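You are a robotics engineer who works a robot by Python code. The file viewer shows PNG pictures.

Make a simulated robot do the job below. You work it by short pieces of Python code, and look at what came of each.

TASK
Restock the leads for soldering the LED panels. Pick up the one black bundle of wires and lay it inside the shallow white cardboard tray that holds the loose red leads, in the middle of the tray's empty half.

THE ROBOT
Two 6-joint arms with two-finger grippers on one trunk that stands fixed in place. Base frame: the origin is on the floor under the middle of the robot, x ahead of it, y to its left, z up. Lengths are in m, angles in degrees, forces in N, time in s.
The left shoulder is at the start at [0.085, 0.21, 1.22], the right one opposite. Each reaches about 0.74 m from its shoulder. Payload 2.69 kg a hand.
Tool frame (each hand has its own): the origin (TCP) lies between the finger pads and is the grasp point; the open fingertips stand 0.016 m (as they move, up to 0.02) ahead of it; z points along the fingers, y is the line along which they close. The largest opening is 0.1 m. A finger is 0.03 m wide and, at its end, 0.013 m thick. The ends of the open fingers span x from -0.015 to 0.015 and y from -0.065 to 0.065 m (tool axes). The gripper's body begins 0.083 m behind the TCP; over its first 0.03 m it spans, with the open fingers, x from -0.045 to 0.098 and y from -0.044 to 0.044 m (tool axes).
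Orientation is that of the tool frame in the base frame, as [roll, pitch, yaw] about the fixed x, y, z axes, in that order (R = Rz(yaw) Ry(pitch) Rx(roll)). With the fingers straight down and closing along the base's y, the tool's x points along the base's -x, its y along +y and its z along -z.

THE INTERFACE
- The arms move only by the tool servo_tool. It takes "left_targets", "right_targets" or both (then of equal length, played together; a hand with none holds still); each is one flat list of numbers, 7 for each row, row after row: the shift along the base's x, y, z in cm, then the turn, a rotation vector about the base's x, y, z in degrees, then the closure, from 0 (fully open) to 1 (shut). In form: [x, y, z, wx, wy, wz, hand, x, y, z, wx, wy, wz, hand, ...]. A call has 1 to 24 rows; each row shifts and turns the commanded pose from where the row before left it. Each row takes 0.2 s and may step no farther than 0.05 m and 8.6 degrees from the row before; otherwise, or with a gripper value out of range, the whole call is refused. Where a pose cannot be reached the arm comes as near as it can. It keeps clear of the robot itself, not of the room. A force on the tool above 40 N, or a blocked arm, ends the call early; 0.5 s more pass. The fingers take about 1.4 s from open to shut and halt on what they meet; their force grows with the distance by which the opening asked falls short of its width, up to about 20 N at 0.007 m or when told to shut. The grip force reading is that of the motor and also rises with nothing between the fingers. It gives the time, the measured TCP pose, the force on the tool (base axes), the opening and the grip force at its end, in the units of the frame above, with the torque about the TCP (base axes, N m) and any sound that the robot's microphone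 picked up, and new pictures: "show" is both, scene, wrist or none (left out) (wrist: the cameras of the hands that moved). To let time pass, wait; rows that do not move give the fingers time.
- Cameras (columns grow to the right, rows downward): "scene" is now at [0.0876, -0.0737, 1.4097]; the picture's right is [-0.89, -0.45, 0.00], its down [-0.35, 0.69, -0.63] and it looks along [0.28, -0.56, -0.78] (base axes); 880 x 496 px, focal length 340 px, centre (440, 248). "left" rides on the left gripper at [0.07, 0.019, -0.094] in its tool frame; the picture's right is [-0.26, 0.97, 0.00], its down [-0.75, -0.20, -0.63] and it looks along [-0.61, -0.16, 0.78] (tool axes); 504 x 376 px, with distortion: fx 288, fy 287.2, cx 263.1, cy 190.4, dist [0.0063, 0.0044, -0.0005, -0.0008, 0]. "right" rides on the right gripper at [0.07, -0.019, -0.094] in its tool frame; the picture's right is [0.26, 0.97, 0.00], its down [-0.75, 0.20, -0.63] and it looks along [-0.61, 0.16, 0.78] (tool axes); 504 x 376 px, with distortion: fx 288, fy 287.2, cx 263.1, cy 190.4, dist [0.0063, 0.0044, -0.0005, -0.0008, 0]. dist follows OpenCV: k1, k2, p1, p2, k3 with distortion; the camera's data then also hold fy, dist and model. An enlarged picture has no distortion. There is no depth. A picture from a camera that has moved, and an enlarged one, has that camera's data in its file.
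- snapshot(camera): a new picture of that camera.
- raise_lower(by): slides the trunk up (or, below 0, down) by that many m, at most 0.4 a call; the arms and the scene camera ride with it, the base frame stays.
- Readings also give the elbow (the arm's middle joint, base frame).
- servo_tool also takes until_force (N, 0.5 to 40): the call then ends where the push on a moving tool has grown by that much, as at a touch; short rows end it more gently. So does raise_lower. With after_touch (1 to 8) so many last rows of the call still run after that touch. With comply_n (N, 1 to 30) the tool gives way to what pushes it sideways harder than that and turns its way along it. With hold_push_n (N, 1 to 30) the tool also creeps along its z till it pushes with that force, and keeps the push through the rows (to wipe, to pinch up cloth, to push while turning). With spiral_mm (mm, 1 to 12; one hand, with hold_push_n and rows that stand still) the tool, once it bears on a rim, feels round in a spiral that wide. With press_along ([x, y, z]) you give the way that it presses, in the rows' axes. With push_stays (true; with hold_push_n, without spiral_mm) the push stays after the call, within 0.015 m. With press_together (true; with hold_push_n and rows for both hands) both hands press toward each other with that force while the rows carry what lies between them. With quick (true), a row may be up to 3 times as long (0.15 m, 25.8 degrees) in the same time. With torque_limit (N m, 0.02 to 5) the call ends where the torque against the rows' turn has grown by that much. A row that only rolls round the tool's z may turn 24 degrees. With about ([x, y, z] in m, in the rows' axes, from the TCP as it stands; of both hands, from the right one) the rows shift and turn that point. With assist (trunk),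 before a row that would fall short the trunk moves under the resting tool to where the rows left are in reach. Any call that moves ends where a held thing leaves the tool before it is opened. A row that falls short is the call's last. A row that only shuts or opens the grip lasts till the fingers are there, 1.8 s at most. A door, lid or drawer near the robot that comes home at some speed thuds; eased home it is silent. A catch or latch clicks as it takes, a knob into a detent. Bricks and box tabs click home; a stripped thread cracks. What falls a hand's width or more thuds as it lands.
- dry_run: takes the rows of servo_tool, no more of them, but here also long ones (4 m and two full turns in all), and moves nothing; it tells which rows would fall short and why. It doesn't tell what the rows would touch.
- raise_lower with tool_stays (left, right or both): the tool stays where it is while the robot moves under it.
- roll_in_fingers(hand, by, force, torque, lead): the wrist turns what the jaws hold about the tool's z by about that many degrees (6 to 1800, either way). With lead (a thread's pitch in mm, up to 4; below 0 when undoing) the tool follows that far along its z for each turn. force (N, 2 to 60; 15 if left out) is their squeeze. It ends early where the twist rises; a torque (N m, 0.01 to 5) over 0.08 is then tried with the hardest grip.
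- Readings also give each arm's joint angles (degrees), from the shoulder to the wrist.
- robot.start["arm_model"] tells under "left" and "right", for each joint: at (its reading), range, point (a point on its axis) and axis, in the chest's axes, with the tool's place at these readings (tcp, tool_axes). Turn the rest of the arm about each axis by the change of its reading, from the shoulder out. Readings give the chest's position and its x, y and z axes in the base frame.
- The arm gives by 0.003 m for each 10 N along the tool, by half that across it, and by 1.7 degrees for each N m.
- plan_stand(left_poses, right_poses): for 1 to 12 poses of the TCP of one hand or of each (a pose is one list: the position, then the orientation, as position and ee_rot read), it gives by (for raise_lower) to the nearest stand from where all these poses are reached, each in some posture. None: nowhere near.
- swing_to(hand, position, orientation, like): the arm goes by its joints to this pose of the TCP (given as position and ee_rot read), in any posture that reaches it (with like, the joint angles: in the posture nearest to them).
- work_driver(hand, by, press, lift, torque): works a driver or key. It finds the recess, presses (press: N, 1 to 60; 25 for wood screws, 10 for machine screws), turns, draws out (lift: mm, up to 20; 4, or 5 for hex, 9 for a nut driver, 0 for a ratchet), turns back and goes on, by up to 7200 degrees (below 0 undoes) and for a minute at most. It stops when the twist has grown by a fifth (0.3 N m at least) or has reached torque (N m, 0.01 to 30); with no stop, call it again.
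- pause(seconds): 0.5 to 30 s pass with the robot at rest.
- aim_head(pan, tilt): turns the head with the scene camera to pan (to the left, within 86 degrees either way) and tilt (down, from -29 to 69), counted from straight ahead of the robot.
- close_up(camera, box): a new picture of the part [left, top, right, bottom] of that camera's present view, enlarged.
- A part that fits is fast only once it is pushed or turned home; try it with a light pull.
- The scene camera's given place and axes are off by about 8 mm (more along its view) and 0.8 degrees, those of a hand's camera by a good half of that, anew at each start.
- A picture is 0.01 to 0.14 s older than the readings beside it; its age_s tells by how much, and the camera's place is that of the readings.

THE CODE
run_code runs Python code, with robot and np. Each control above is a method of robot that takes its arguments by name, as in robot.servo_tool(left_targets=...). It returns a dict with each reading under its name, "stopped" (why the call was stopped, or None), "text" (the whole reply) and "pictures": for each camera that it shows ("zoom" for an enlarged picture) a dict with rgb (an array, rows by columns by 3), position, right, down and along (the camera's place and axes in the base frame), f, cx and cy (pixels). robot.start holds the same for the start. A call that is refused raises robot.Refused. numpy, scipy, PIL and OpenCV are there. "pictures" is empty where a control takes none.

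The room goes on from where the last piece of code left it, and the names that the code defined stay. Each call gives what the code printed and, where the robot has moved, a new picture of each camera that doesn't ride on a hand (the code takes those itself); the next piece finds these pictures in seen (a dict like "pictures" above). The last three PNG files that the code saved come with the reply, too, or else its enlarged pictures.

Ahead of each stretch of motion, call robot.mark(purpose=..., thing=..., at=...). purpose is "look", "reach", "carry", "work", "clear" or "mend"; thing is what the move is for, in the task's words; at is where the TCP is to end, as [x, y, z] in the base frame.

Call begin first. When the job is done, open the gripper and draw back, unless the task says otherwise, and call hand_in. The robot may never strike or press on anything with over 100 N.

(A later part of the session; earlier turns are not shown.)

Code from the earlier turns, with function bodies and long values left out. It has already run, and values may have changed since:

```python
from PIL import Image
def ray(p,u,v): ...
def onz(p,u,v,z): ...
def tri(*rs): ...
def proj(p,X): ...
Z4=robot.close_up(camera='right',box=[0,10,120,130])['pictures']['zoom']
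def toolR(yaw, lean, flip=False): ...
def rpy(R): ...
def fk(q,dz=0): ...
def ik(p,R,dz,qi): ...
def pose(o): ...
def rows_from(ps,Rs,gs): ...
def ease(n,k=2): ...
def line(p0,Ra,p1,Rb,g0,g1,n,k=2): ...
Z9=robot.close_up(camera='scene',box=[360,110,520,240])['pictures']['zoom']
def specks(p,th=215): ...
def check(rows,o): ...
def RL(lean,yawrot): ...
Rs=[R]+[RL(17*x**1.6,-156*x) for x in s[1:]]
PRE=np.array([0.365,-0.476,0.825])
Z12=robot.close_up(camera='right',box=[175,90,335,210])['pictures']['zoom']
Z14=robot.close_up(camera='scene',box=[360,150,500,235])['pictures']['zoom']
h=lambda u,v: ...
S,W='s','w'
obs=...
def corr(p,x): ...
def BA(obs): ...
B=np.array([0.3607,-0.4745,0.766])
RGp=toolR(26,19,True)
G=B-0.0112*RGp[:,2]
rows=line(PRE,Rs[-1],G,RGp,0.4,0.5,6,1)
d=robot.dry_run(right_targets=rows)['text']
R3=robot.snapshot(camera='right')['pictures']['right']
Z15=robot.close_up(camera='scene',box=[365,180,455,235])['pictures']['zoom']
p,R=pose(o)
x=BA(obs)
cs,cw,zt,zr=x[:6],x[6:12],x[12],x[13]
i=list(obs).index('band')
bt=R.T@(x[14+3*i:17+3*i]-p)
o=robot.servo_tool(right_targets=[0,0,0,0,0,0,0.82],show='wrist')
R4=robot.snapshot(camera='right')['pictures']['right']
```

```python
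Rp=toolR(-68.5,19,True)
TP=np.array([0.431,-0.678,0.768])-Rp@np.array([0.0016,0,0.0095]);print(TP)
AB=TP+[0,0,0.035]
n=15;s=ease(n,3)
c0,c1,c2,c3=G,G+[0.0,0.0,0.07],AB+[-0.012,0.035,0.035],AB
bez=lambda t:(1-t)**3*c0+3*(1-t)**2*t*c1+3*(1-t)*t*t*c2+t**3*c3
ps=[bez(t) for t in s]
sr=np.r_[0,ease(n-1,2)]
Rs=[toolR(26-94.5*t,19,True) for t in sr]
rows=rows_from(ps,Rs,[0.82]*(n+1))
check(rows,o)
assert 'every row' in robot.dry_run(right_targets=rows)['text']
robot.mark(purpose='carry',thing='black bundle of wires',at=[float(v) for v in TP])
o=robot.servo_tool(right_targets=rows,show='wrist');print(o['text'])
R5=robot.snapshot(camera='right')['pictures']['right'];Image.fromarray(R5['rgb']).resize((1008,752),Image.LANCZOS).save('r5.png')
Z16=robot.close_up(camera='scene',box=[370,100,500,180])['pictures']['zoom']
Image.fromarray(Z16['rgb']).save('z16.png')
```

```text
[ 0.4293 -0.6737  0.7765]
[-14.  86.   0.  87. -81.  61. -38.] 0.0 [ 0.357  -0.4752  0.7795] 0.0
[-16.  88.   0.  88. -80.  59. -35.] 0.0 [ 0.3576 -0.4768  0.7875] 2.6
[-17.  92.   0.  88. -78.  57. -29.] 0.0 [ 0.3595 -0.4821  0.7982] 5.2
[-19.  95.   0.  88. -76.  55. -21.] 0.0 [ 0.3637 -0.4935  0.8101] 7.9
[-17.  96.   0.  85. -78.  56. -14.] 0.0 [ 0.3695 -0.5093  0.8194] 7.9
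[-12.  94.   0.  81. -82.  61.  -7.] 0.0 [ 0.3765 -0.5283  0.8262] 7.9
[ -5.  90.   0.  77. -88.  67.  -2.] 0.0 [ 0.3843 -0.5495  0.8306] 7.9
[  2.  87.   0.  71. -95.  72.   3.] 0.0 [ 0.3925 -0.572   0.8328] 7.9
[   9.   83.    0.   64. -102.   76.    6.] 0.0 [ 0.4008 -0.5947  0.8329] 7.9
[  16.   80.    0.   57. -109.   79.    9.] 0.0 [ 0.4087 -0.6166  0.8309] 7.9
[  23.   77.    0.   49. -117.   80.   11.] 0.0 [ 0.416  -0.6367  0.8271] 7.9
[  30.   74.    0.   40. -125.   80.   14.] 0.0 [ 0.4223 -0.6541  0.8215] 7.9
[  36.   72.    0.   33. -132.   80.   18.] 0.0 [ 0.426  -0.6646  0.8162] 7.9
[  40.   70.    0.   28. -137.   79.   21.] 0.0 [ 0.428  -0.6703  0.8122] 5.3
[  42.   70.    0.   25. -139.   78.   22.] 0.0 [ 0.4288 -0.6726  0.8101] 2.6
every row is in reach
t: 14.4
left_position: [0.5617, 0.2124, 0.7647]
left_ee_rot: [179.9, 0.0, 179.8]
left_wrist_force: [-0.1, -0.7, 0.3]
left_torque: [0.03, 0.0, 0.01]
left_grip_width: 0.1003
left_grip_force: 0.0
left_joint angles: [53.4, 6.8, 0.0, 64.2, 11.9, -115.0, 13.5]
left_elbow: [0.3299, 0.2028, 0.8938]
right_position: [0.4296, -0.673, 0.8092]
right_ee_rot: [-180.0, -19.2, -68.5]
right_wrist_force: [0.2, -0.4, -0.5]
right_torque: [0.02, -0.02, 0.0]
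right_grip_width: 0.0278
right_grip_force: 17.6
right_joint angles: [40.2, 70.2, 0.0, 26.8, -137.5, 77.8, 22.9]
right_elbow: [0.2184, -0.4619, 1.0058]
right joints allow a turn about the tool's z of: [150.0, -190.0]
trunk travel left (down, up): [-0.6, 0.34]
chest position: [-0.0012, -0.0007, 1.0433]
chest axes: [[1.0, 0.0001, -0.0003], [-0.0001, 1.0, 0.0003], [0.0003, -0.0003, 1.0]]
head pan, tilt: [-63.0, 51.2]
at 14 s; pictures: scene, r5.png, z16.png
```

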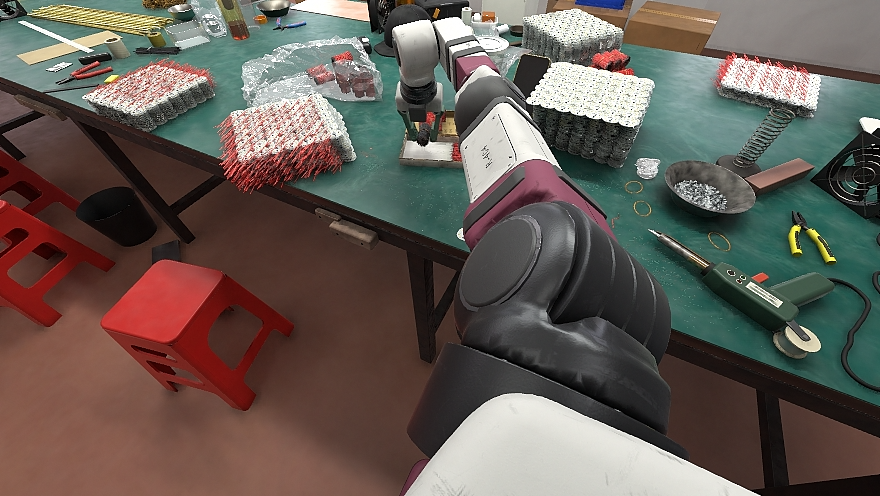

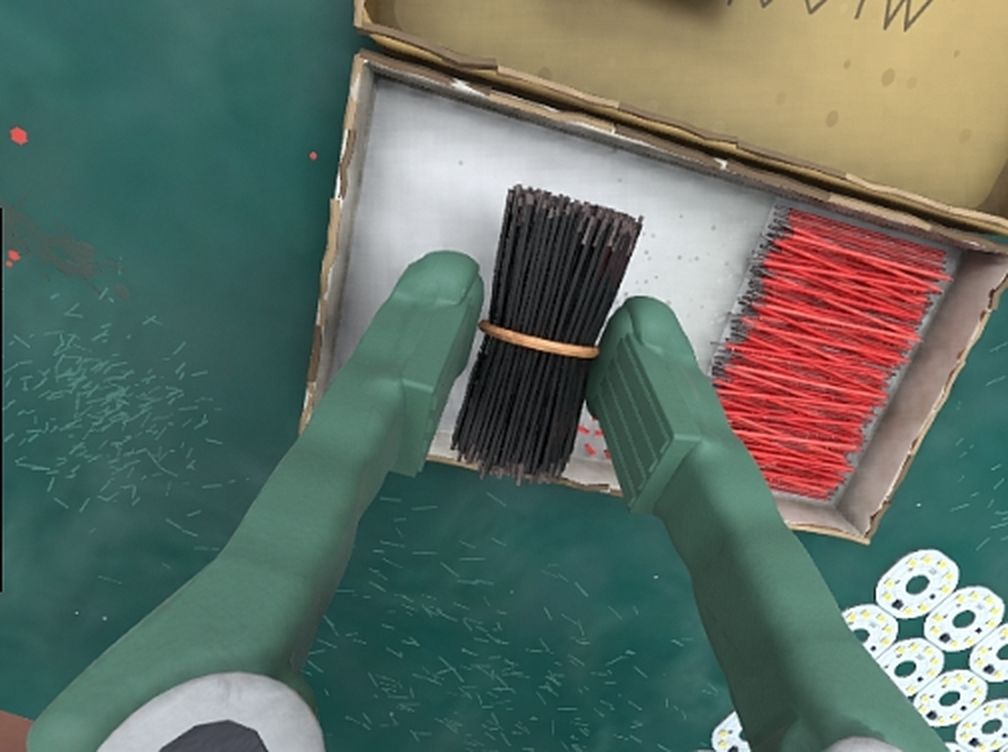

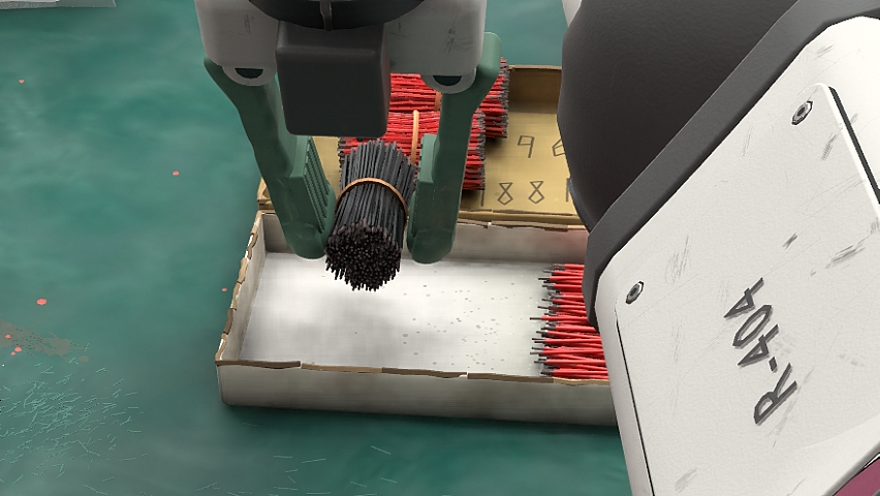

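```python
obs['rimnr']+=[(W,R5,*h(869,542))]
obs['rimfl']=[(W,R5,*h(357,52)),(S,Z16,259,211)]
obs['rimnl']+=[(S,Z16,216,362)]
obs['dot4']+=[(W,R5,*h(918,505))]
obs['dot7']+=[(W,R5,*h(105,618))]
obs['dot8']=[(S,Z14,581,177),(S,Z9,494,268),(W,R5,*h(656,577))]
obs['dot9']=[(S,Z16,224,290),(W,R5,*h(313,156)),(W,Z4,16.5,309)]
obs['dot10']=[(S,Z16,42,301.5),(W,R5,*h(18,135))]
x=BA(obs);cs,cw,zt,zr=x[:6],x[6:12],x[12],x[13]
pt=lambda k:x[14+3*list(obs).index(k):][:3]
nl,nr,fl,fr=[pt('rim'+k) for k in ('nl','nr','fl','fr')]
e0=(nl+fl)/2;e1=(nr+fr)/2;Lh=np.linalg.norm(e1-e0);u=(e1-e0)/Lh
print(Lh,np.linalg.norm(nl-fl),np.degrees(np.arctan2(-u[1],-u[0])),'quarter',e0+u*Lh/4)
C=corr(R5,cw);print('red',[(onz(C,*h(*uv),zt+.006)-e0)@u for uv in ((775,215),(715,350))])
p,R=pose(o);print('bundle',p+R@[0.0016,0,0.0095],'aim',e0+u*.05)
```

```text
cost 18.002718975803127 193 scene [0.7187 0.0201 0.452 ] [ 0.0009 -0.0007  0.0192] wrist [0.2058 0.4204 0.088 ] [-0.0032 -0.0025  0.0044] table,rim [0.7478 0.7678] [0.003  0.0031]
dot1 [ 0.3205 -0.4605  0.7478] [0.0004 0.0003 0.003 ]
dot2 [ 0.376  -0.5153  0.7478] [0.0004 0.0003 0.003 ]
dot3 [ 0.2985 -0.5244  0.7479] [0.0004 0.0004 0.003 ]
dot4 [ 0.2658 -0.6973  0.7481] [0.0005 0.0005 0.003 ]
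dot5 [ 0.3708 -0.5881  0.7478] [0.0004 0.0006 0.003 ]
dot6 [ 0.3705 -0.5568  0.7478] [0.0007 0.0008 0.003 ]
dot7 [ 0.4832 -0.5065  0.7477] [0.0005 0.0004 0.003 ]
rim1 [ 0.4341 -0.6256  0.7679] [0.0006 0.0012 0.0032]
rim2 [ 0.3789 -0.6456  0.7677] [0.0005 0.0015 0.0032]
rimnl [ 0.4615 -0.6128  0.7678] [0.0011 0.0013 0.0032]
rimnr [ 0.2925 -0.6783  0.768 ] [0.0007 0.0005 0.003 ]
rimfr [ 0.3269 -0.7692  0.7679] [0.0014 0.0024 0.0032]
band [ 0.3617 -0.4735  0.761 ] [0.0004 0.0003 0.003 ]
rimfl [ 0.4969 -0.7039  0.7677] [0.0004 0.0007 0.0032]
dot8 [ 0.329  -0.6204  0.7479] [0.0005 0.0005 0.003 ]
dot9 [ 0.4984 -0.6767  0.7479] [0.0003 0.0006 0.003 ]
dot10 [ 0.5583 -0.6389  0.7478] [0.0005 0.0007 0.003 ]
0.18167734466831958 0.09766858332908501 21.101530320806017 quarter [ 0.4368 -0.6747  0.7678]
red [np.float64(0.11561264043849866), np.float64(0.11314120229125009)]
bundle [ 0.4313 -0.6773  0.8008] aim [ 0.4326 -0.6764  0.7678]
at 14 s; pictures: none, as the robot has not moved
```

```python
dzs=[0.5,0.5,0.5,0.5,0.5,0.3,0.2,0.15,0.1,0.1,0.1,0.1]
rows=[]
for i,dzz in enumerate(dzs):
    rows+=[0.13/4 if i<4 else 0,0.09/4 if i<4 else 0,-dzz,0,0,0,0.82]
d=robot.dry_run(right_targets=rows)['text'];print(d);assert 'every row' in d
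robot.mark(purpose='carry',thing='black bundle of wires',at=[0.4309,-0.6721,0.777])
o=robot.servo_tool(right_targets=rows,until_force=2.5,show='wrist');print(o['stopped']);print(o['text'])
R6=robot.snapshot(camera='right')['pictures']['right'];Image.fromarray(R6['rgb']).resize((1008,752),Image.LANCZOS).save('r6.png')
Z17=robot.close_up(camera='scene',box=[370,100,500,180])['pictures']['zoom']
Image.fromarray(Z17['rgb']).save('z17.png')
```

```text
every row is in reach
stopped in row 12 (right hand): the force on the tool changed by as much as was asked; the commanded pose now lies on the row's line, as far along as the tool got
t: 17.5
left_position: [0.5615, 0.2127, 0.7647]
left_ee_rot: [179.9, 0.0, 179.8]
left_wrist_force: [0.4, 1.6, 0.2]
left_torque: [0.02, -0.02, 0.02]
left_grip_width: 0.1003
left_grip_force: 0.1
left_joint angles: [53.4, 6.8, 0.0, 64.2, 11.9, -115.0, 13.5]
left_elbow: [0.3299, 0.2028, 0.8938]
right_position: [0.43, -0.6715, 0.7774]
right_ee_rot: [-180.0, -19.2, -68.4]
right_wrist_force: [0.1, -0.2, 0.6]
right_torque: [-0.01, 0.0, 0.0]
right_grip_width: 0.0278
right_grip_force: 17.7
right_joint angles: [39.2, 67.5, 0.0, 23.1, -137.7, 72.8, 22.0]
right_elbow: [0.2208, -0.4597, 0.9919]
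right joints allow a turn about the tool's z of: [150.0, -190.0]
trunk travel left (down, up): [-0.601, 0.339]
chest position: [-0.0013, -0.0005, 1.0433]
chest axes: [[1.0, 0.0001, -0.0002], [-0.0001, 1.0, 0.0], [0.0002, 0.0, 1.0]]
head pan, tilt: [-63.0, 51.2]
stopped in row 12 (right hand): the force on the tool changed by as much as was asked; the commanded pose now lies on the row's line, as far along as the tool got
at 17 s; pictures: scene, r6.png, z17.png
```

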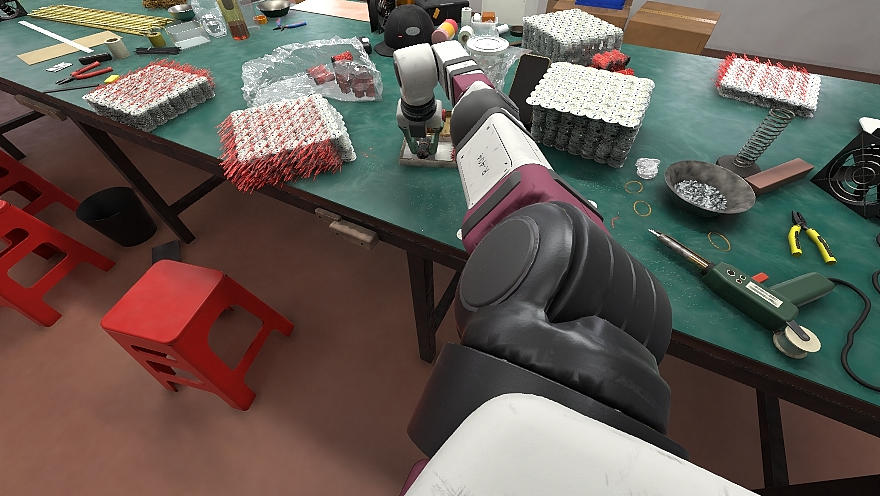

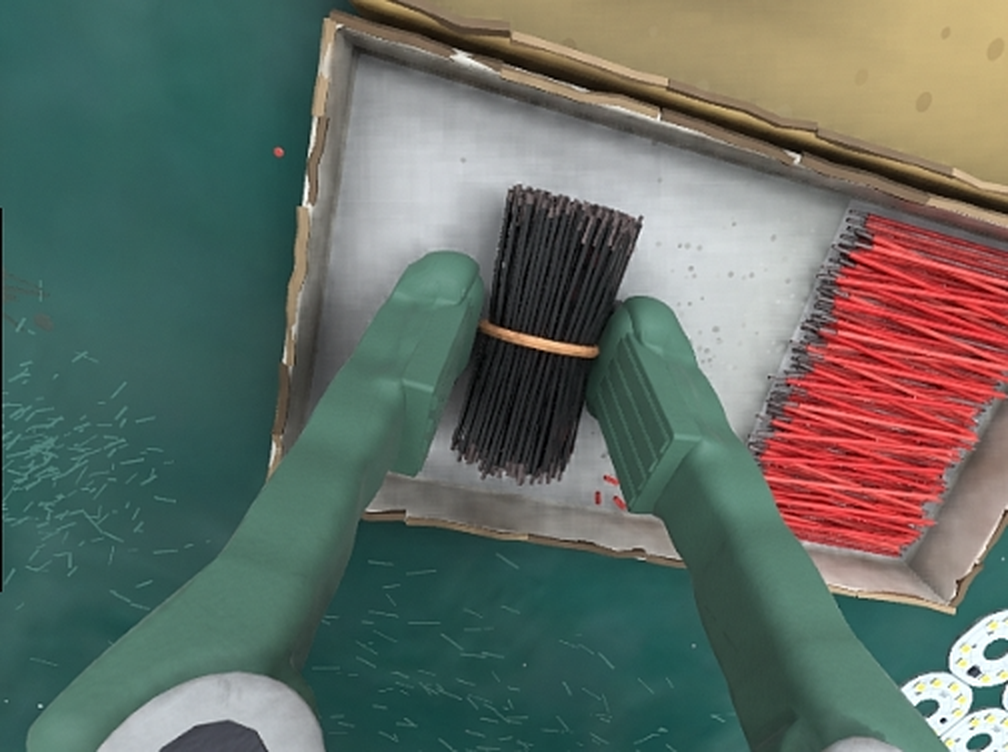

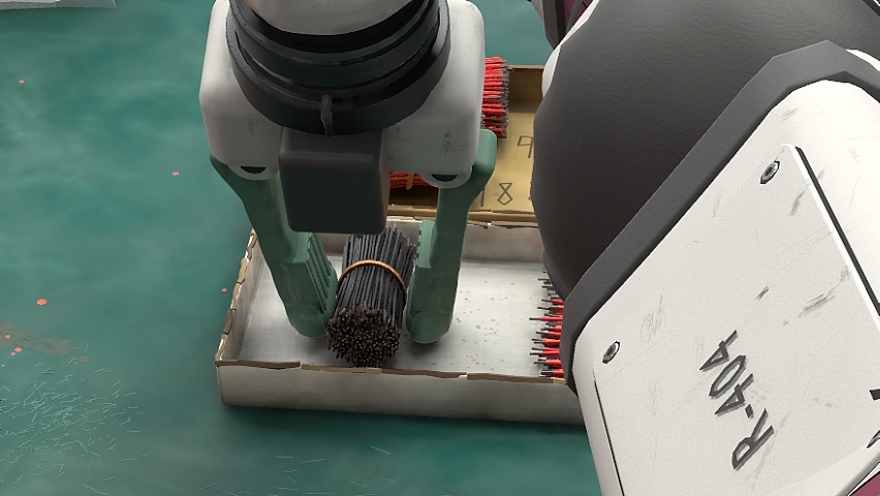

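```python
p,R=pose(o)
END=p+np.array([-0.02,0.05,0.11])
n=8;s=ease(n,2)
ps=[p+(END-p)*np.array([t**1.5,t**1.5,t]) for t in s]
gs=[0.55 if (q_[2]-p[2])<0.045 else min(1,0.55+((q_[2]-p[2])-0.04)/0.06*0.45) for q_ in ps]
rows=[0,0,0,0,0,0,0.55]+rows_from(ps,[R]*(n+1),gs)
d=robot.dry_run(right_targets=rows)['text'];print(d,gs);assert 'every row' in d
robot.mark(purpose='clear',thing='black bundle of wires',at=[float(v) for v in END])
o=robot.servo_tool(right_targets=rows,show='wrist');print(o['text'])
R7=robot.snapshot(camera='right')['pictures']['right'];Image.fromarray(R7['rgb']).resize((1008,752),Image.LANCZOS).save('r7.png')
Z18=robot.close_up(camera='scene',box=[370,100,500,180])['pictures']['zoom']
Image.fromarray(Z18['rgb']).save('z18.png')
```

```text
every row is in reach [0.55, 0.55, 0.55, 0.55, np.float64(0.6625000000000004), np.float64(0.8000000000000003), np.float64(0.9375000000000001), 1, 1]
t: 20.3
left_position: [0.5615, 0.2126, 0.7649]
left_ee_rot: [179.9, 0.0, 179.8]
left_wrist_force: [0.1, 0.9, 0.6]
left_torque: [-0.03, 0.0, 0.02]
left_grip_width: 0.1003
left_grip_force: 0.1
left_joint angles: [53.4, 6.8, 0.0, 64.2, 11.9, -115.0, 13.5]
left_elbow: [0.3299, 0.2028, 0.8938]
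right_position: [0.4116, -0.6227, 0.8853]
right_ee_rot: [179.9, -19.2, -68.4]
right_wrist_force: [0.4, 0.9, 0.3]
right_torque: [0.01, 0.03, -0.01]
right_grip_width: 0.0
right_grip_force: 17.5
right_joint angles: [28.7, 80.5, 0.0, 56.9, -124.3, 94.5, 40.0]
right_elbow: [0.1658, -0.4865, 1.025]
right joints allow a turn about the tool's z of: [130.0, -210.0]
trunk travel left (down, up): [-0.601, 0.339]
chest position: [-0.0014, -0.0005, 1.0433]
chest axes: [[1.0, 0.0, -0.0001], [0.0, 1.0, 0.0001], [0.0001, -0.0001, 1.0]]
head pan, tilt: [-63.0, 51.2]
at 20 s; pictures: scene, r7.png, z18.png
```

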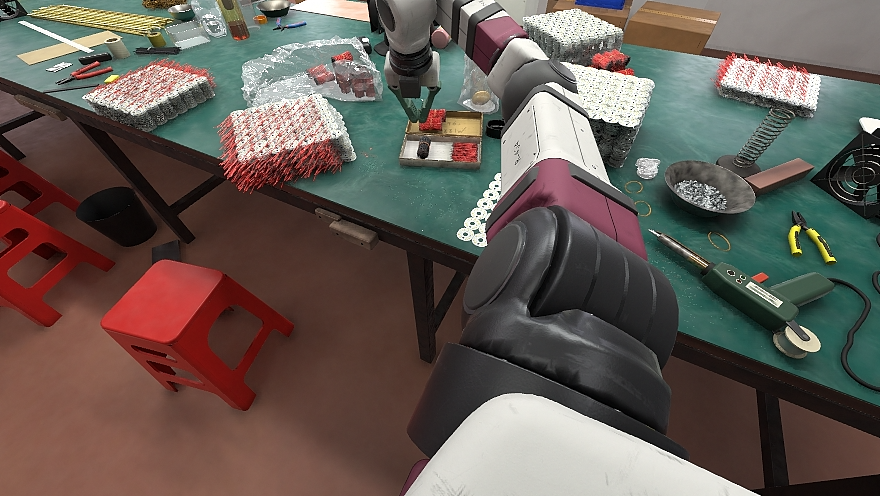

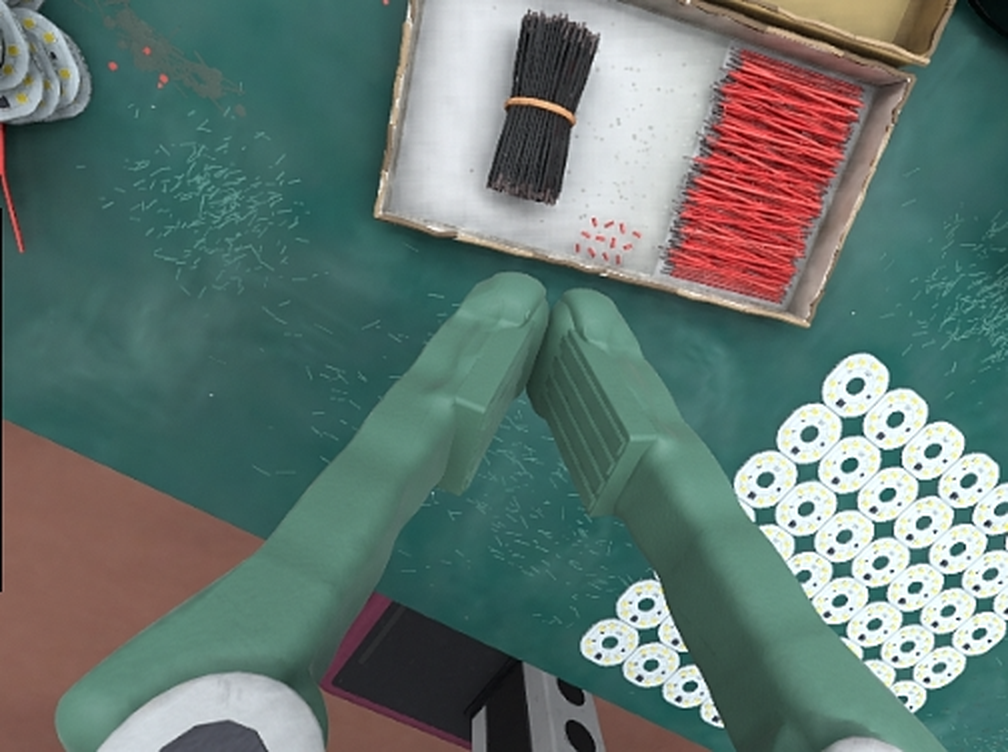

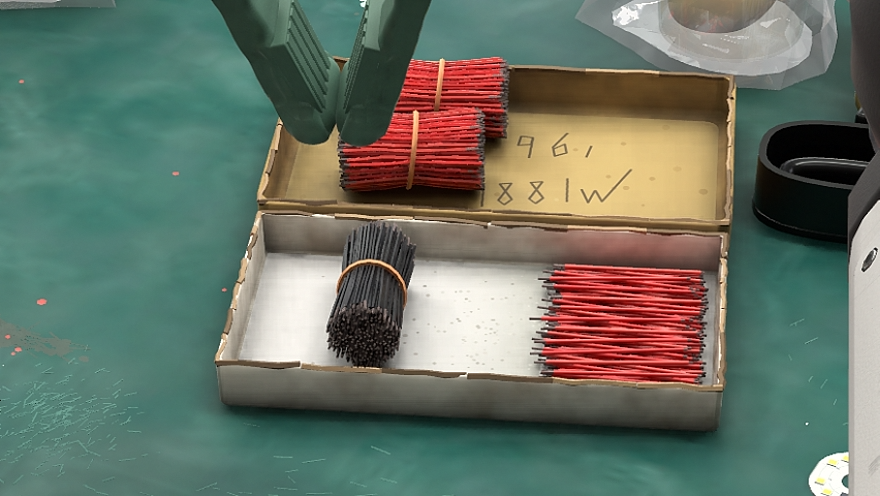

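```python
p,R=pose(o)
robot.mark(purpose='mend',thing='open the empty right gripper',at=[float(v) for v in p])
o=robot.servo_tool(right_targets=[0,0,0,0,0,0,0.0],show='wrist');print(o['right_grip_width'],o['right_position'],o['stopped'])
R8=robot.snapshot(camera='right')['pictures']['right'];Image.fromarray(R8['rgb']).resize((1008,752),Image.LANCZOS).save('r8.png')
Z19=robot.close_up(camera='scene',box=[370,100,500,180])['pictures']['zoom']
Image.fromarray(Z19['rgb']).save('z19.png')
b=onz(corr(R7,cw),*h(540,113),zt+.016);v=np.array([-u[1],u[0],0])
print('from end wall',(b-e0)@u,'off the long centre line',(b-e0)@v)
```

```text
0.1 [0.4103, -0.6221, 0.8848] None
from end wall 0.04984177094803803 off the long centre line 0.0022317253949003025
at 22 s; pictures: scene, r8.png, z19.png
```

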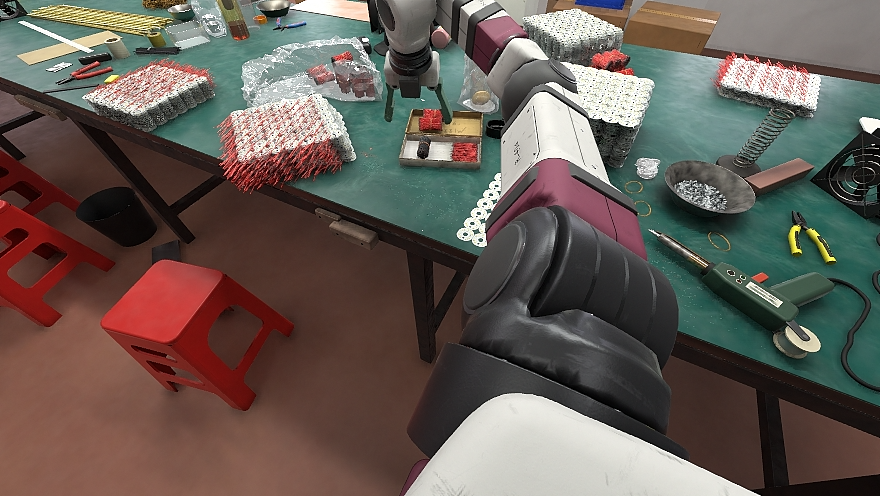

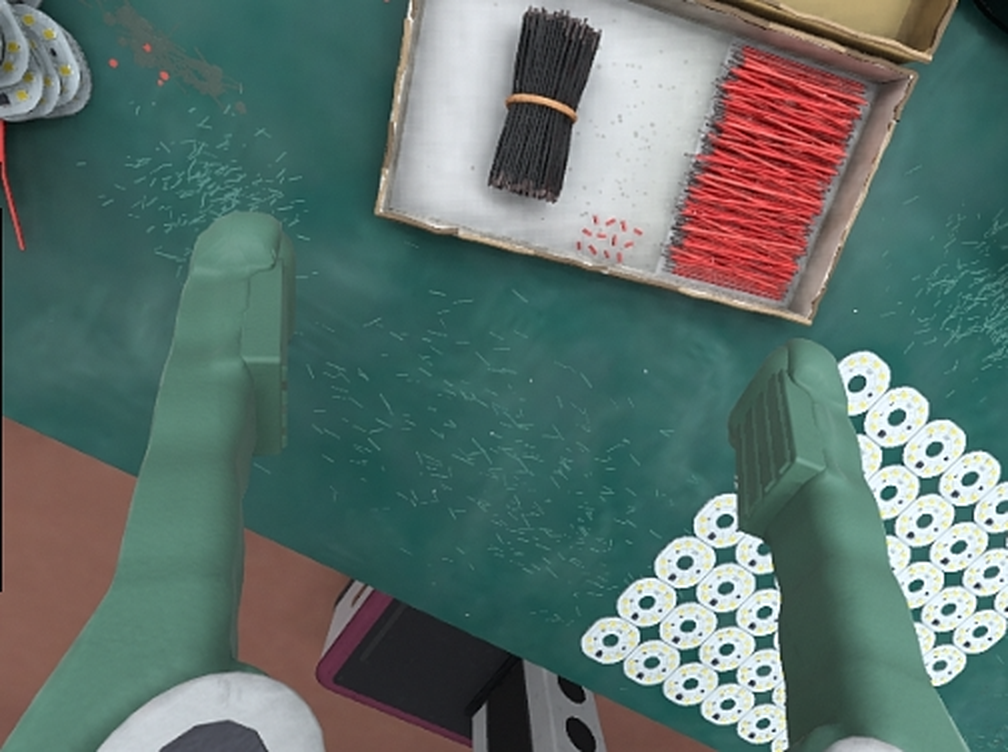

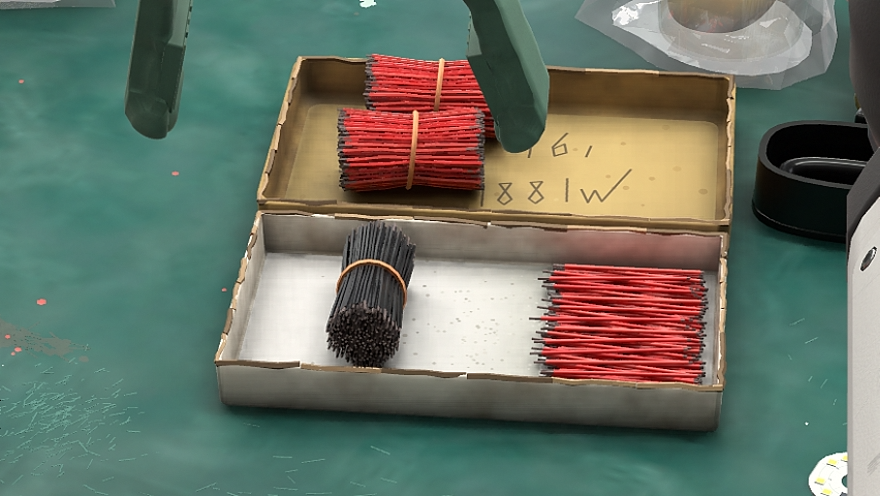

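Request:
hand_in()

```text
Handed in.
```

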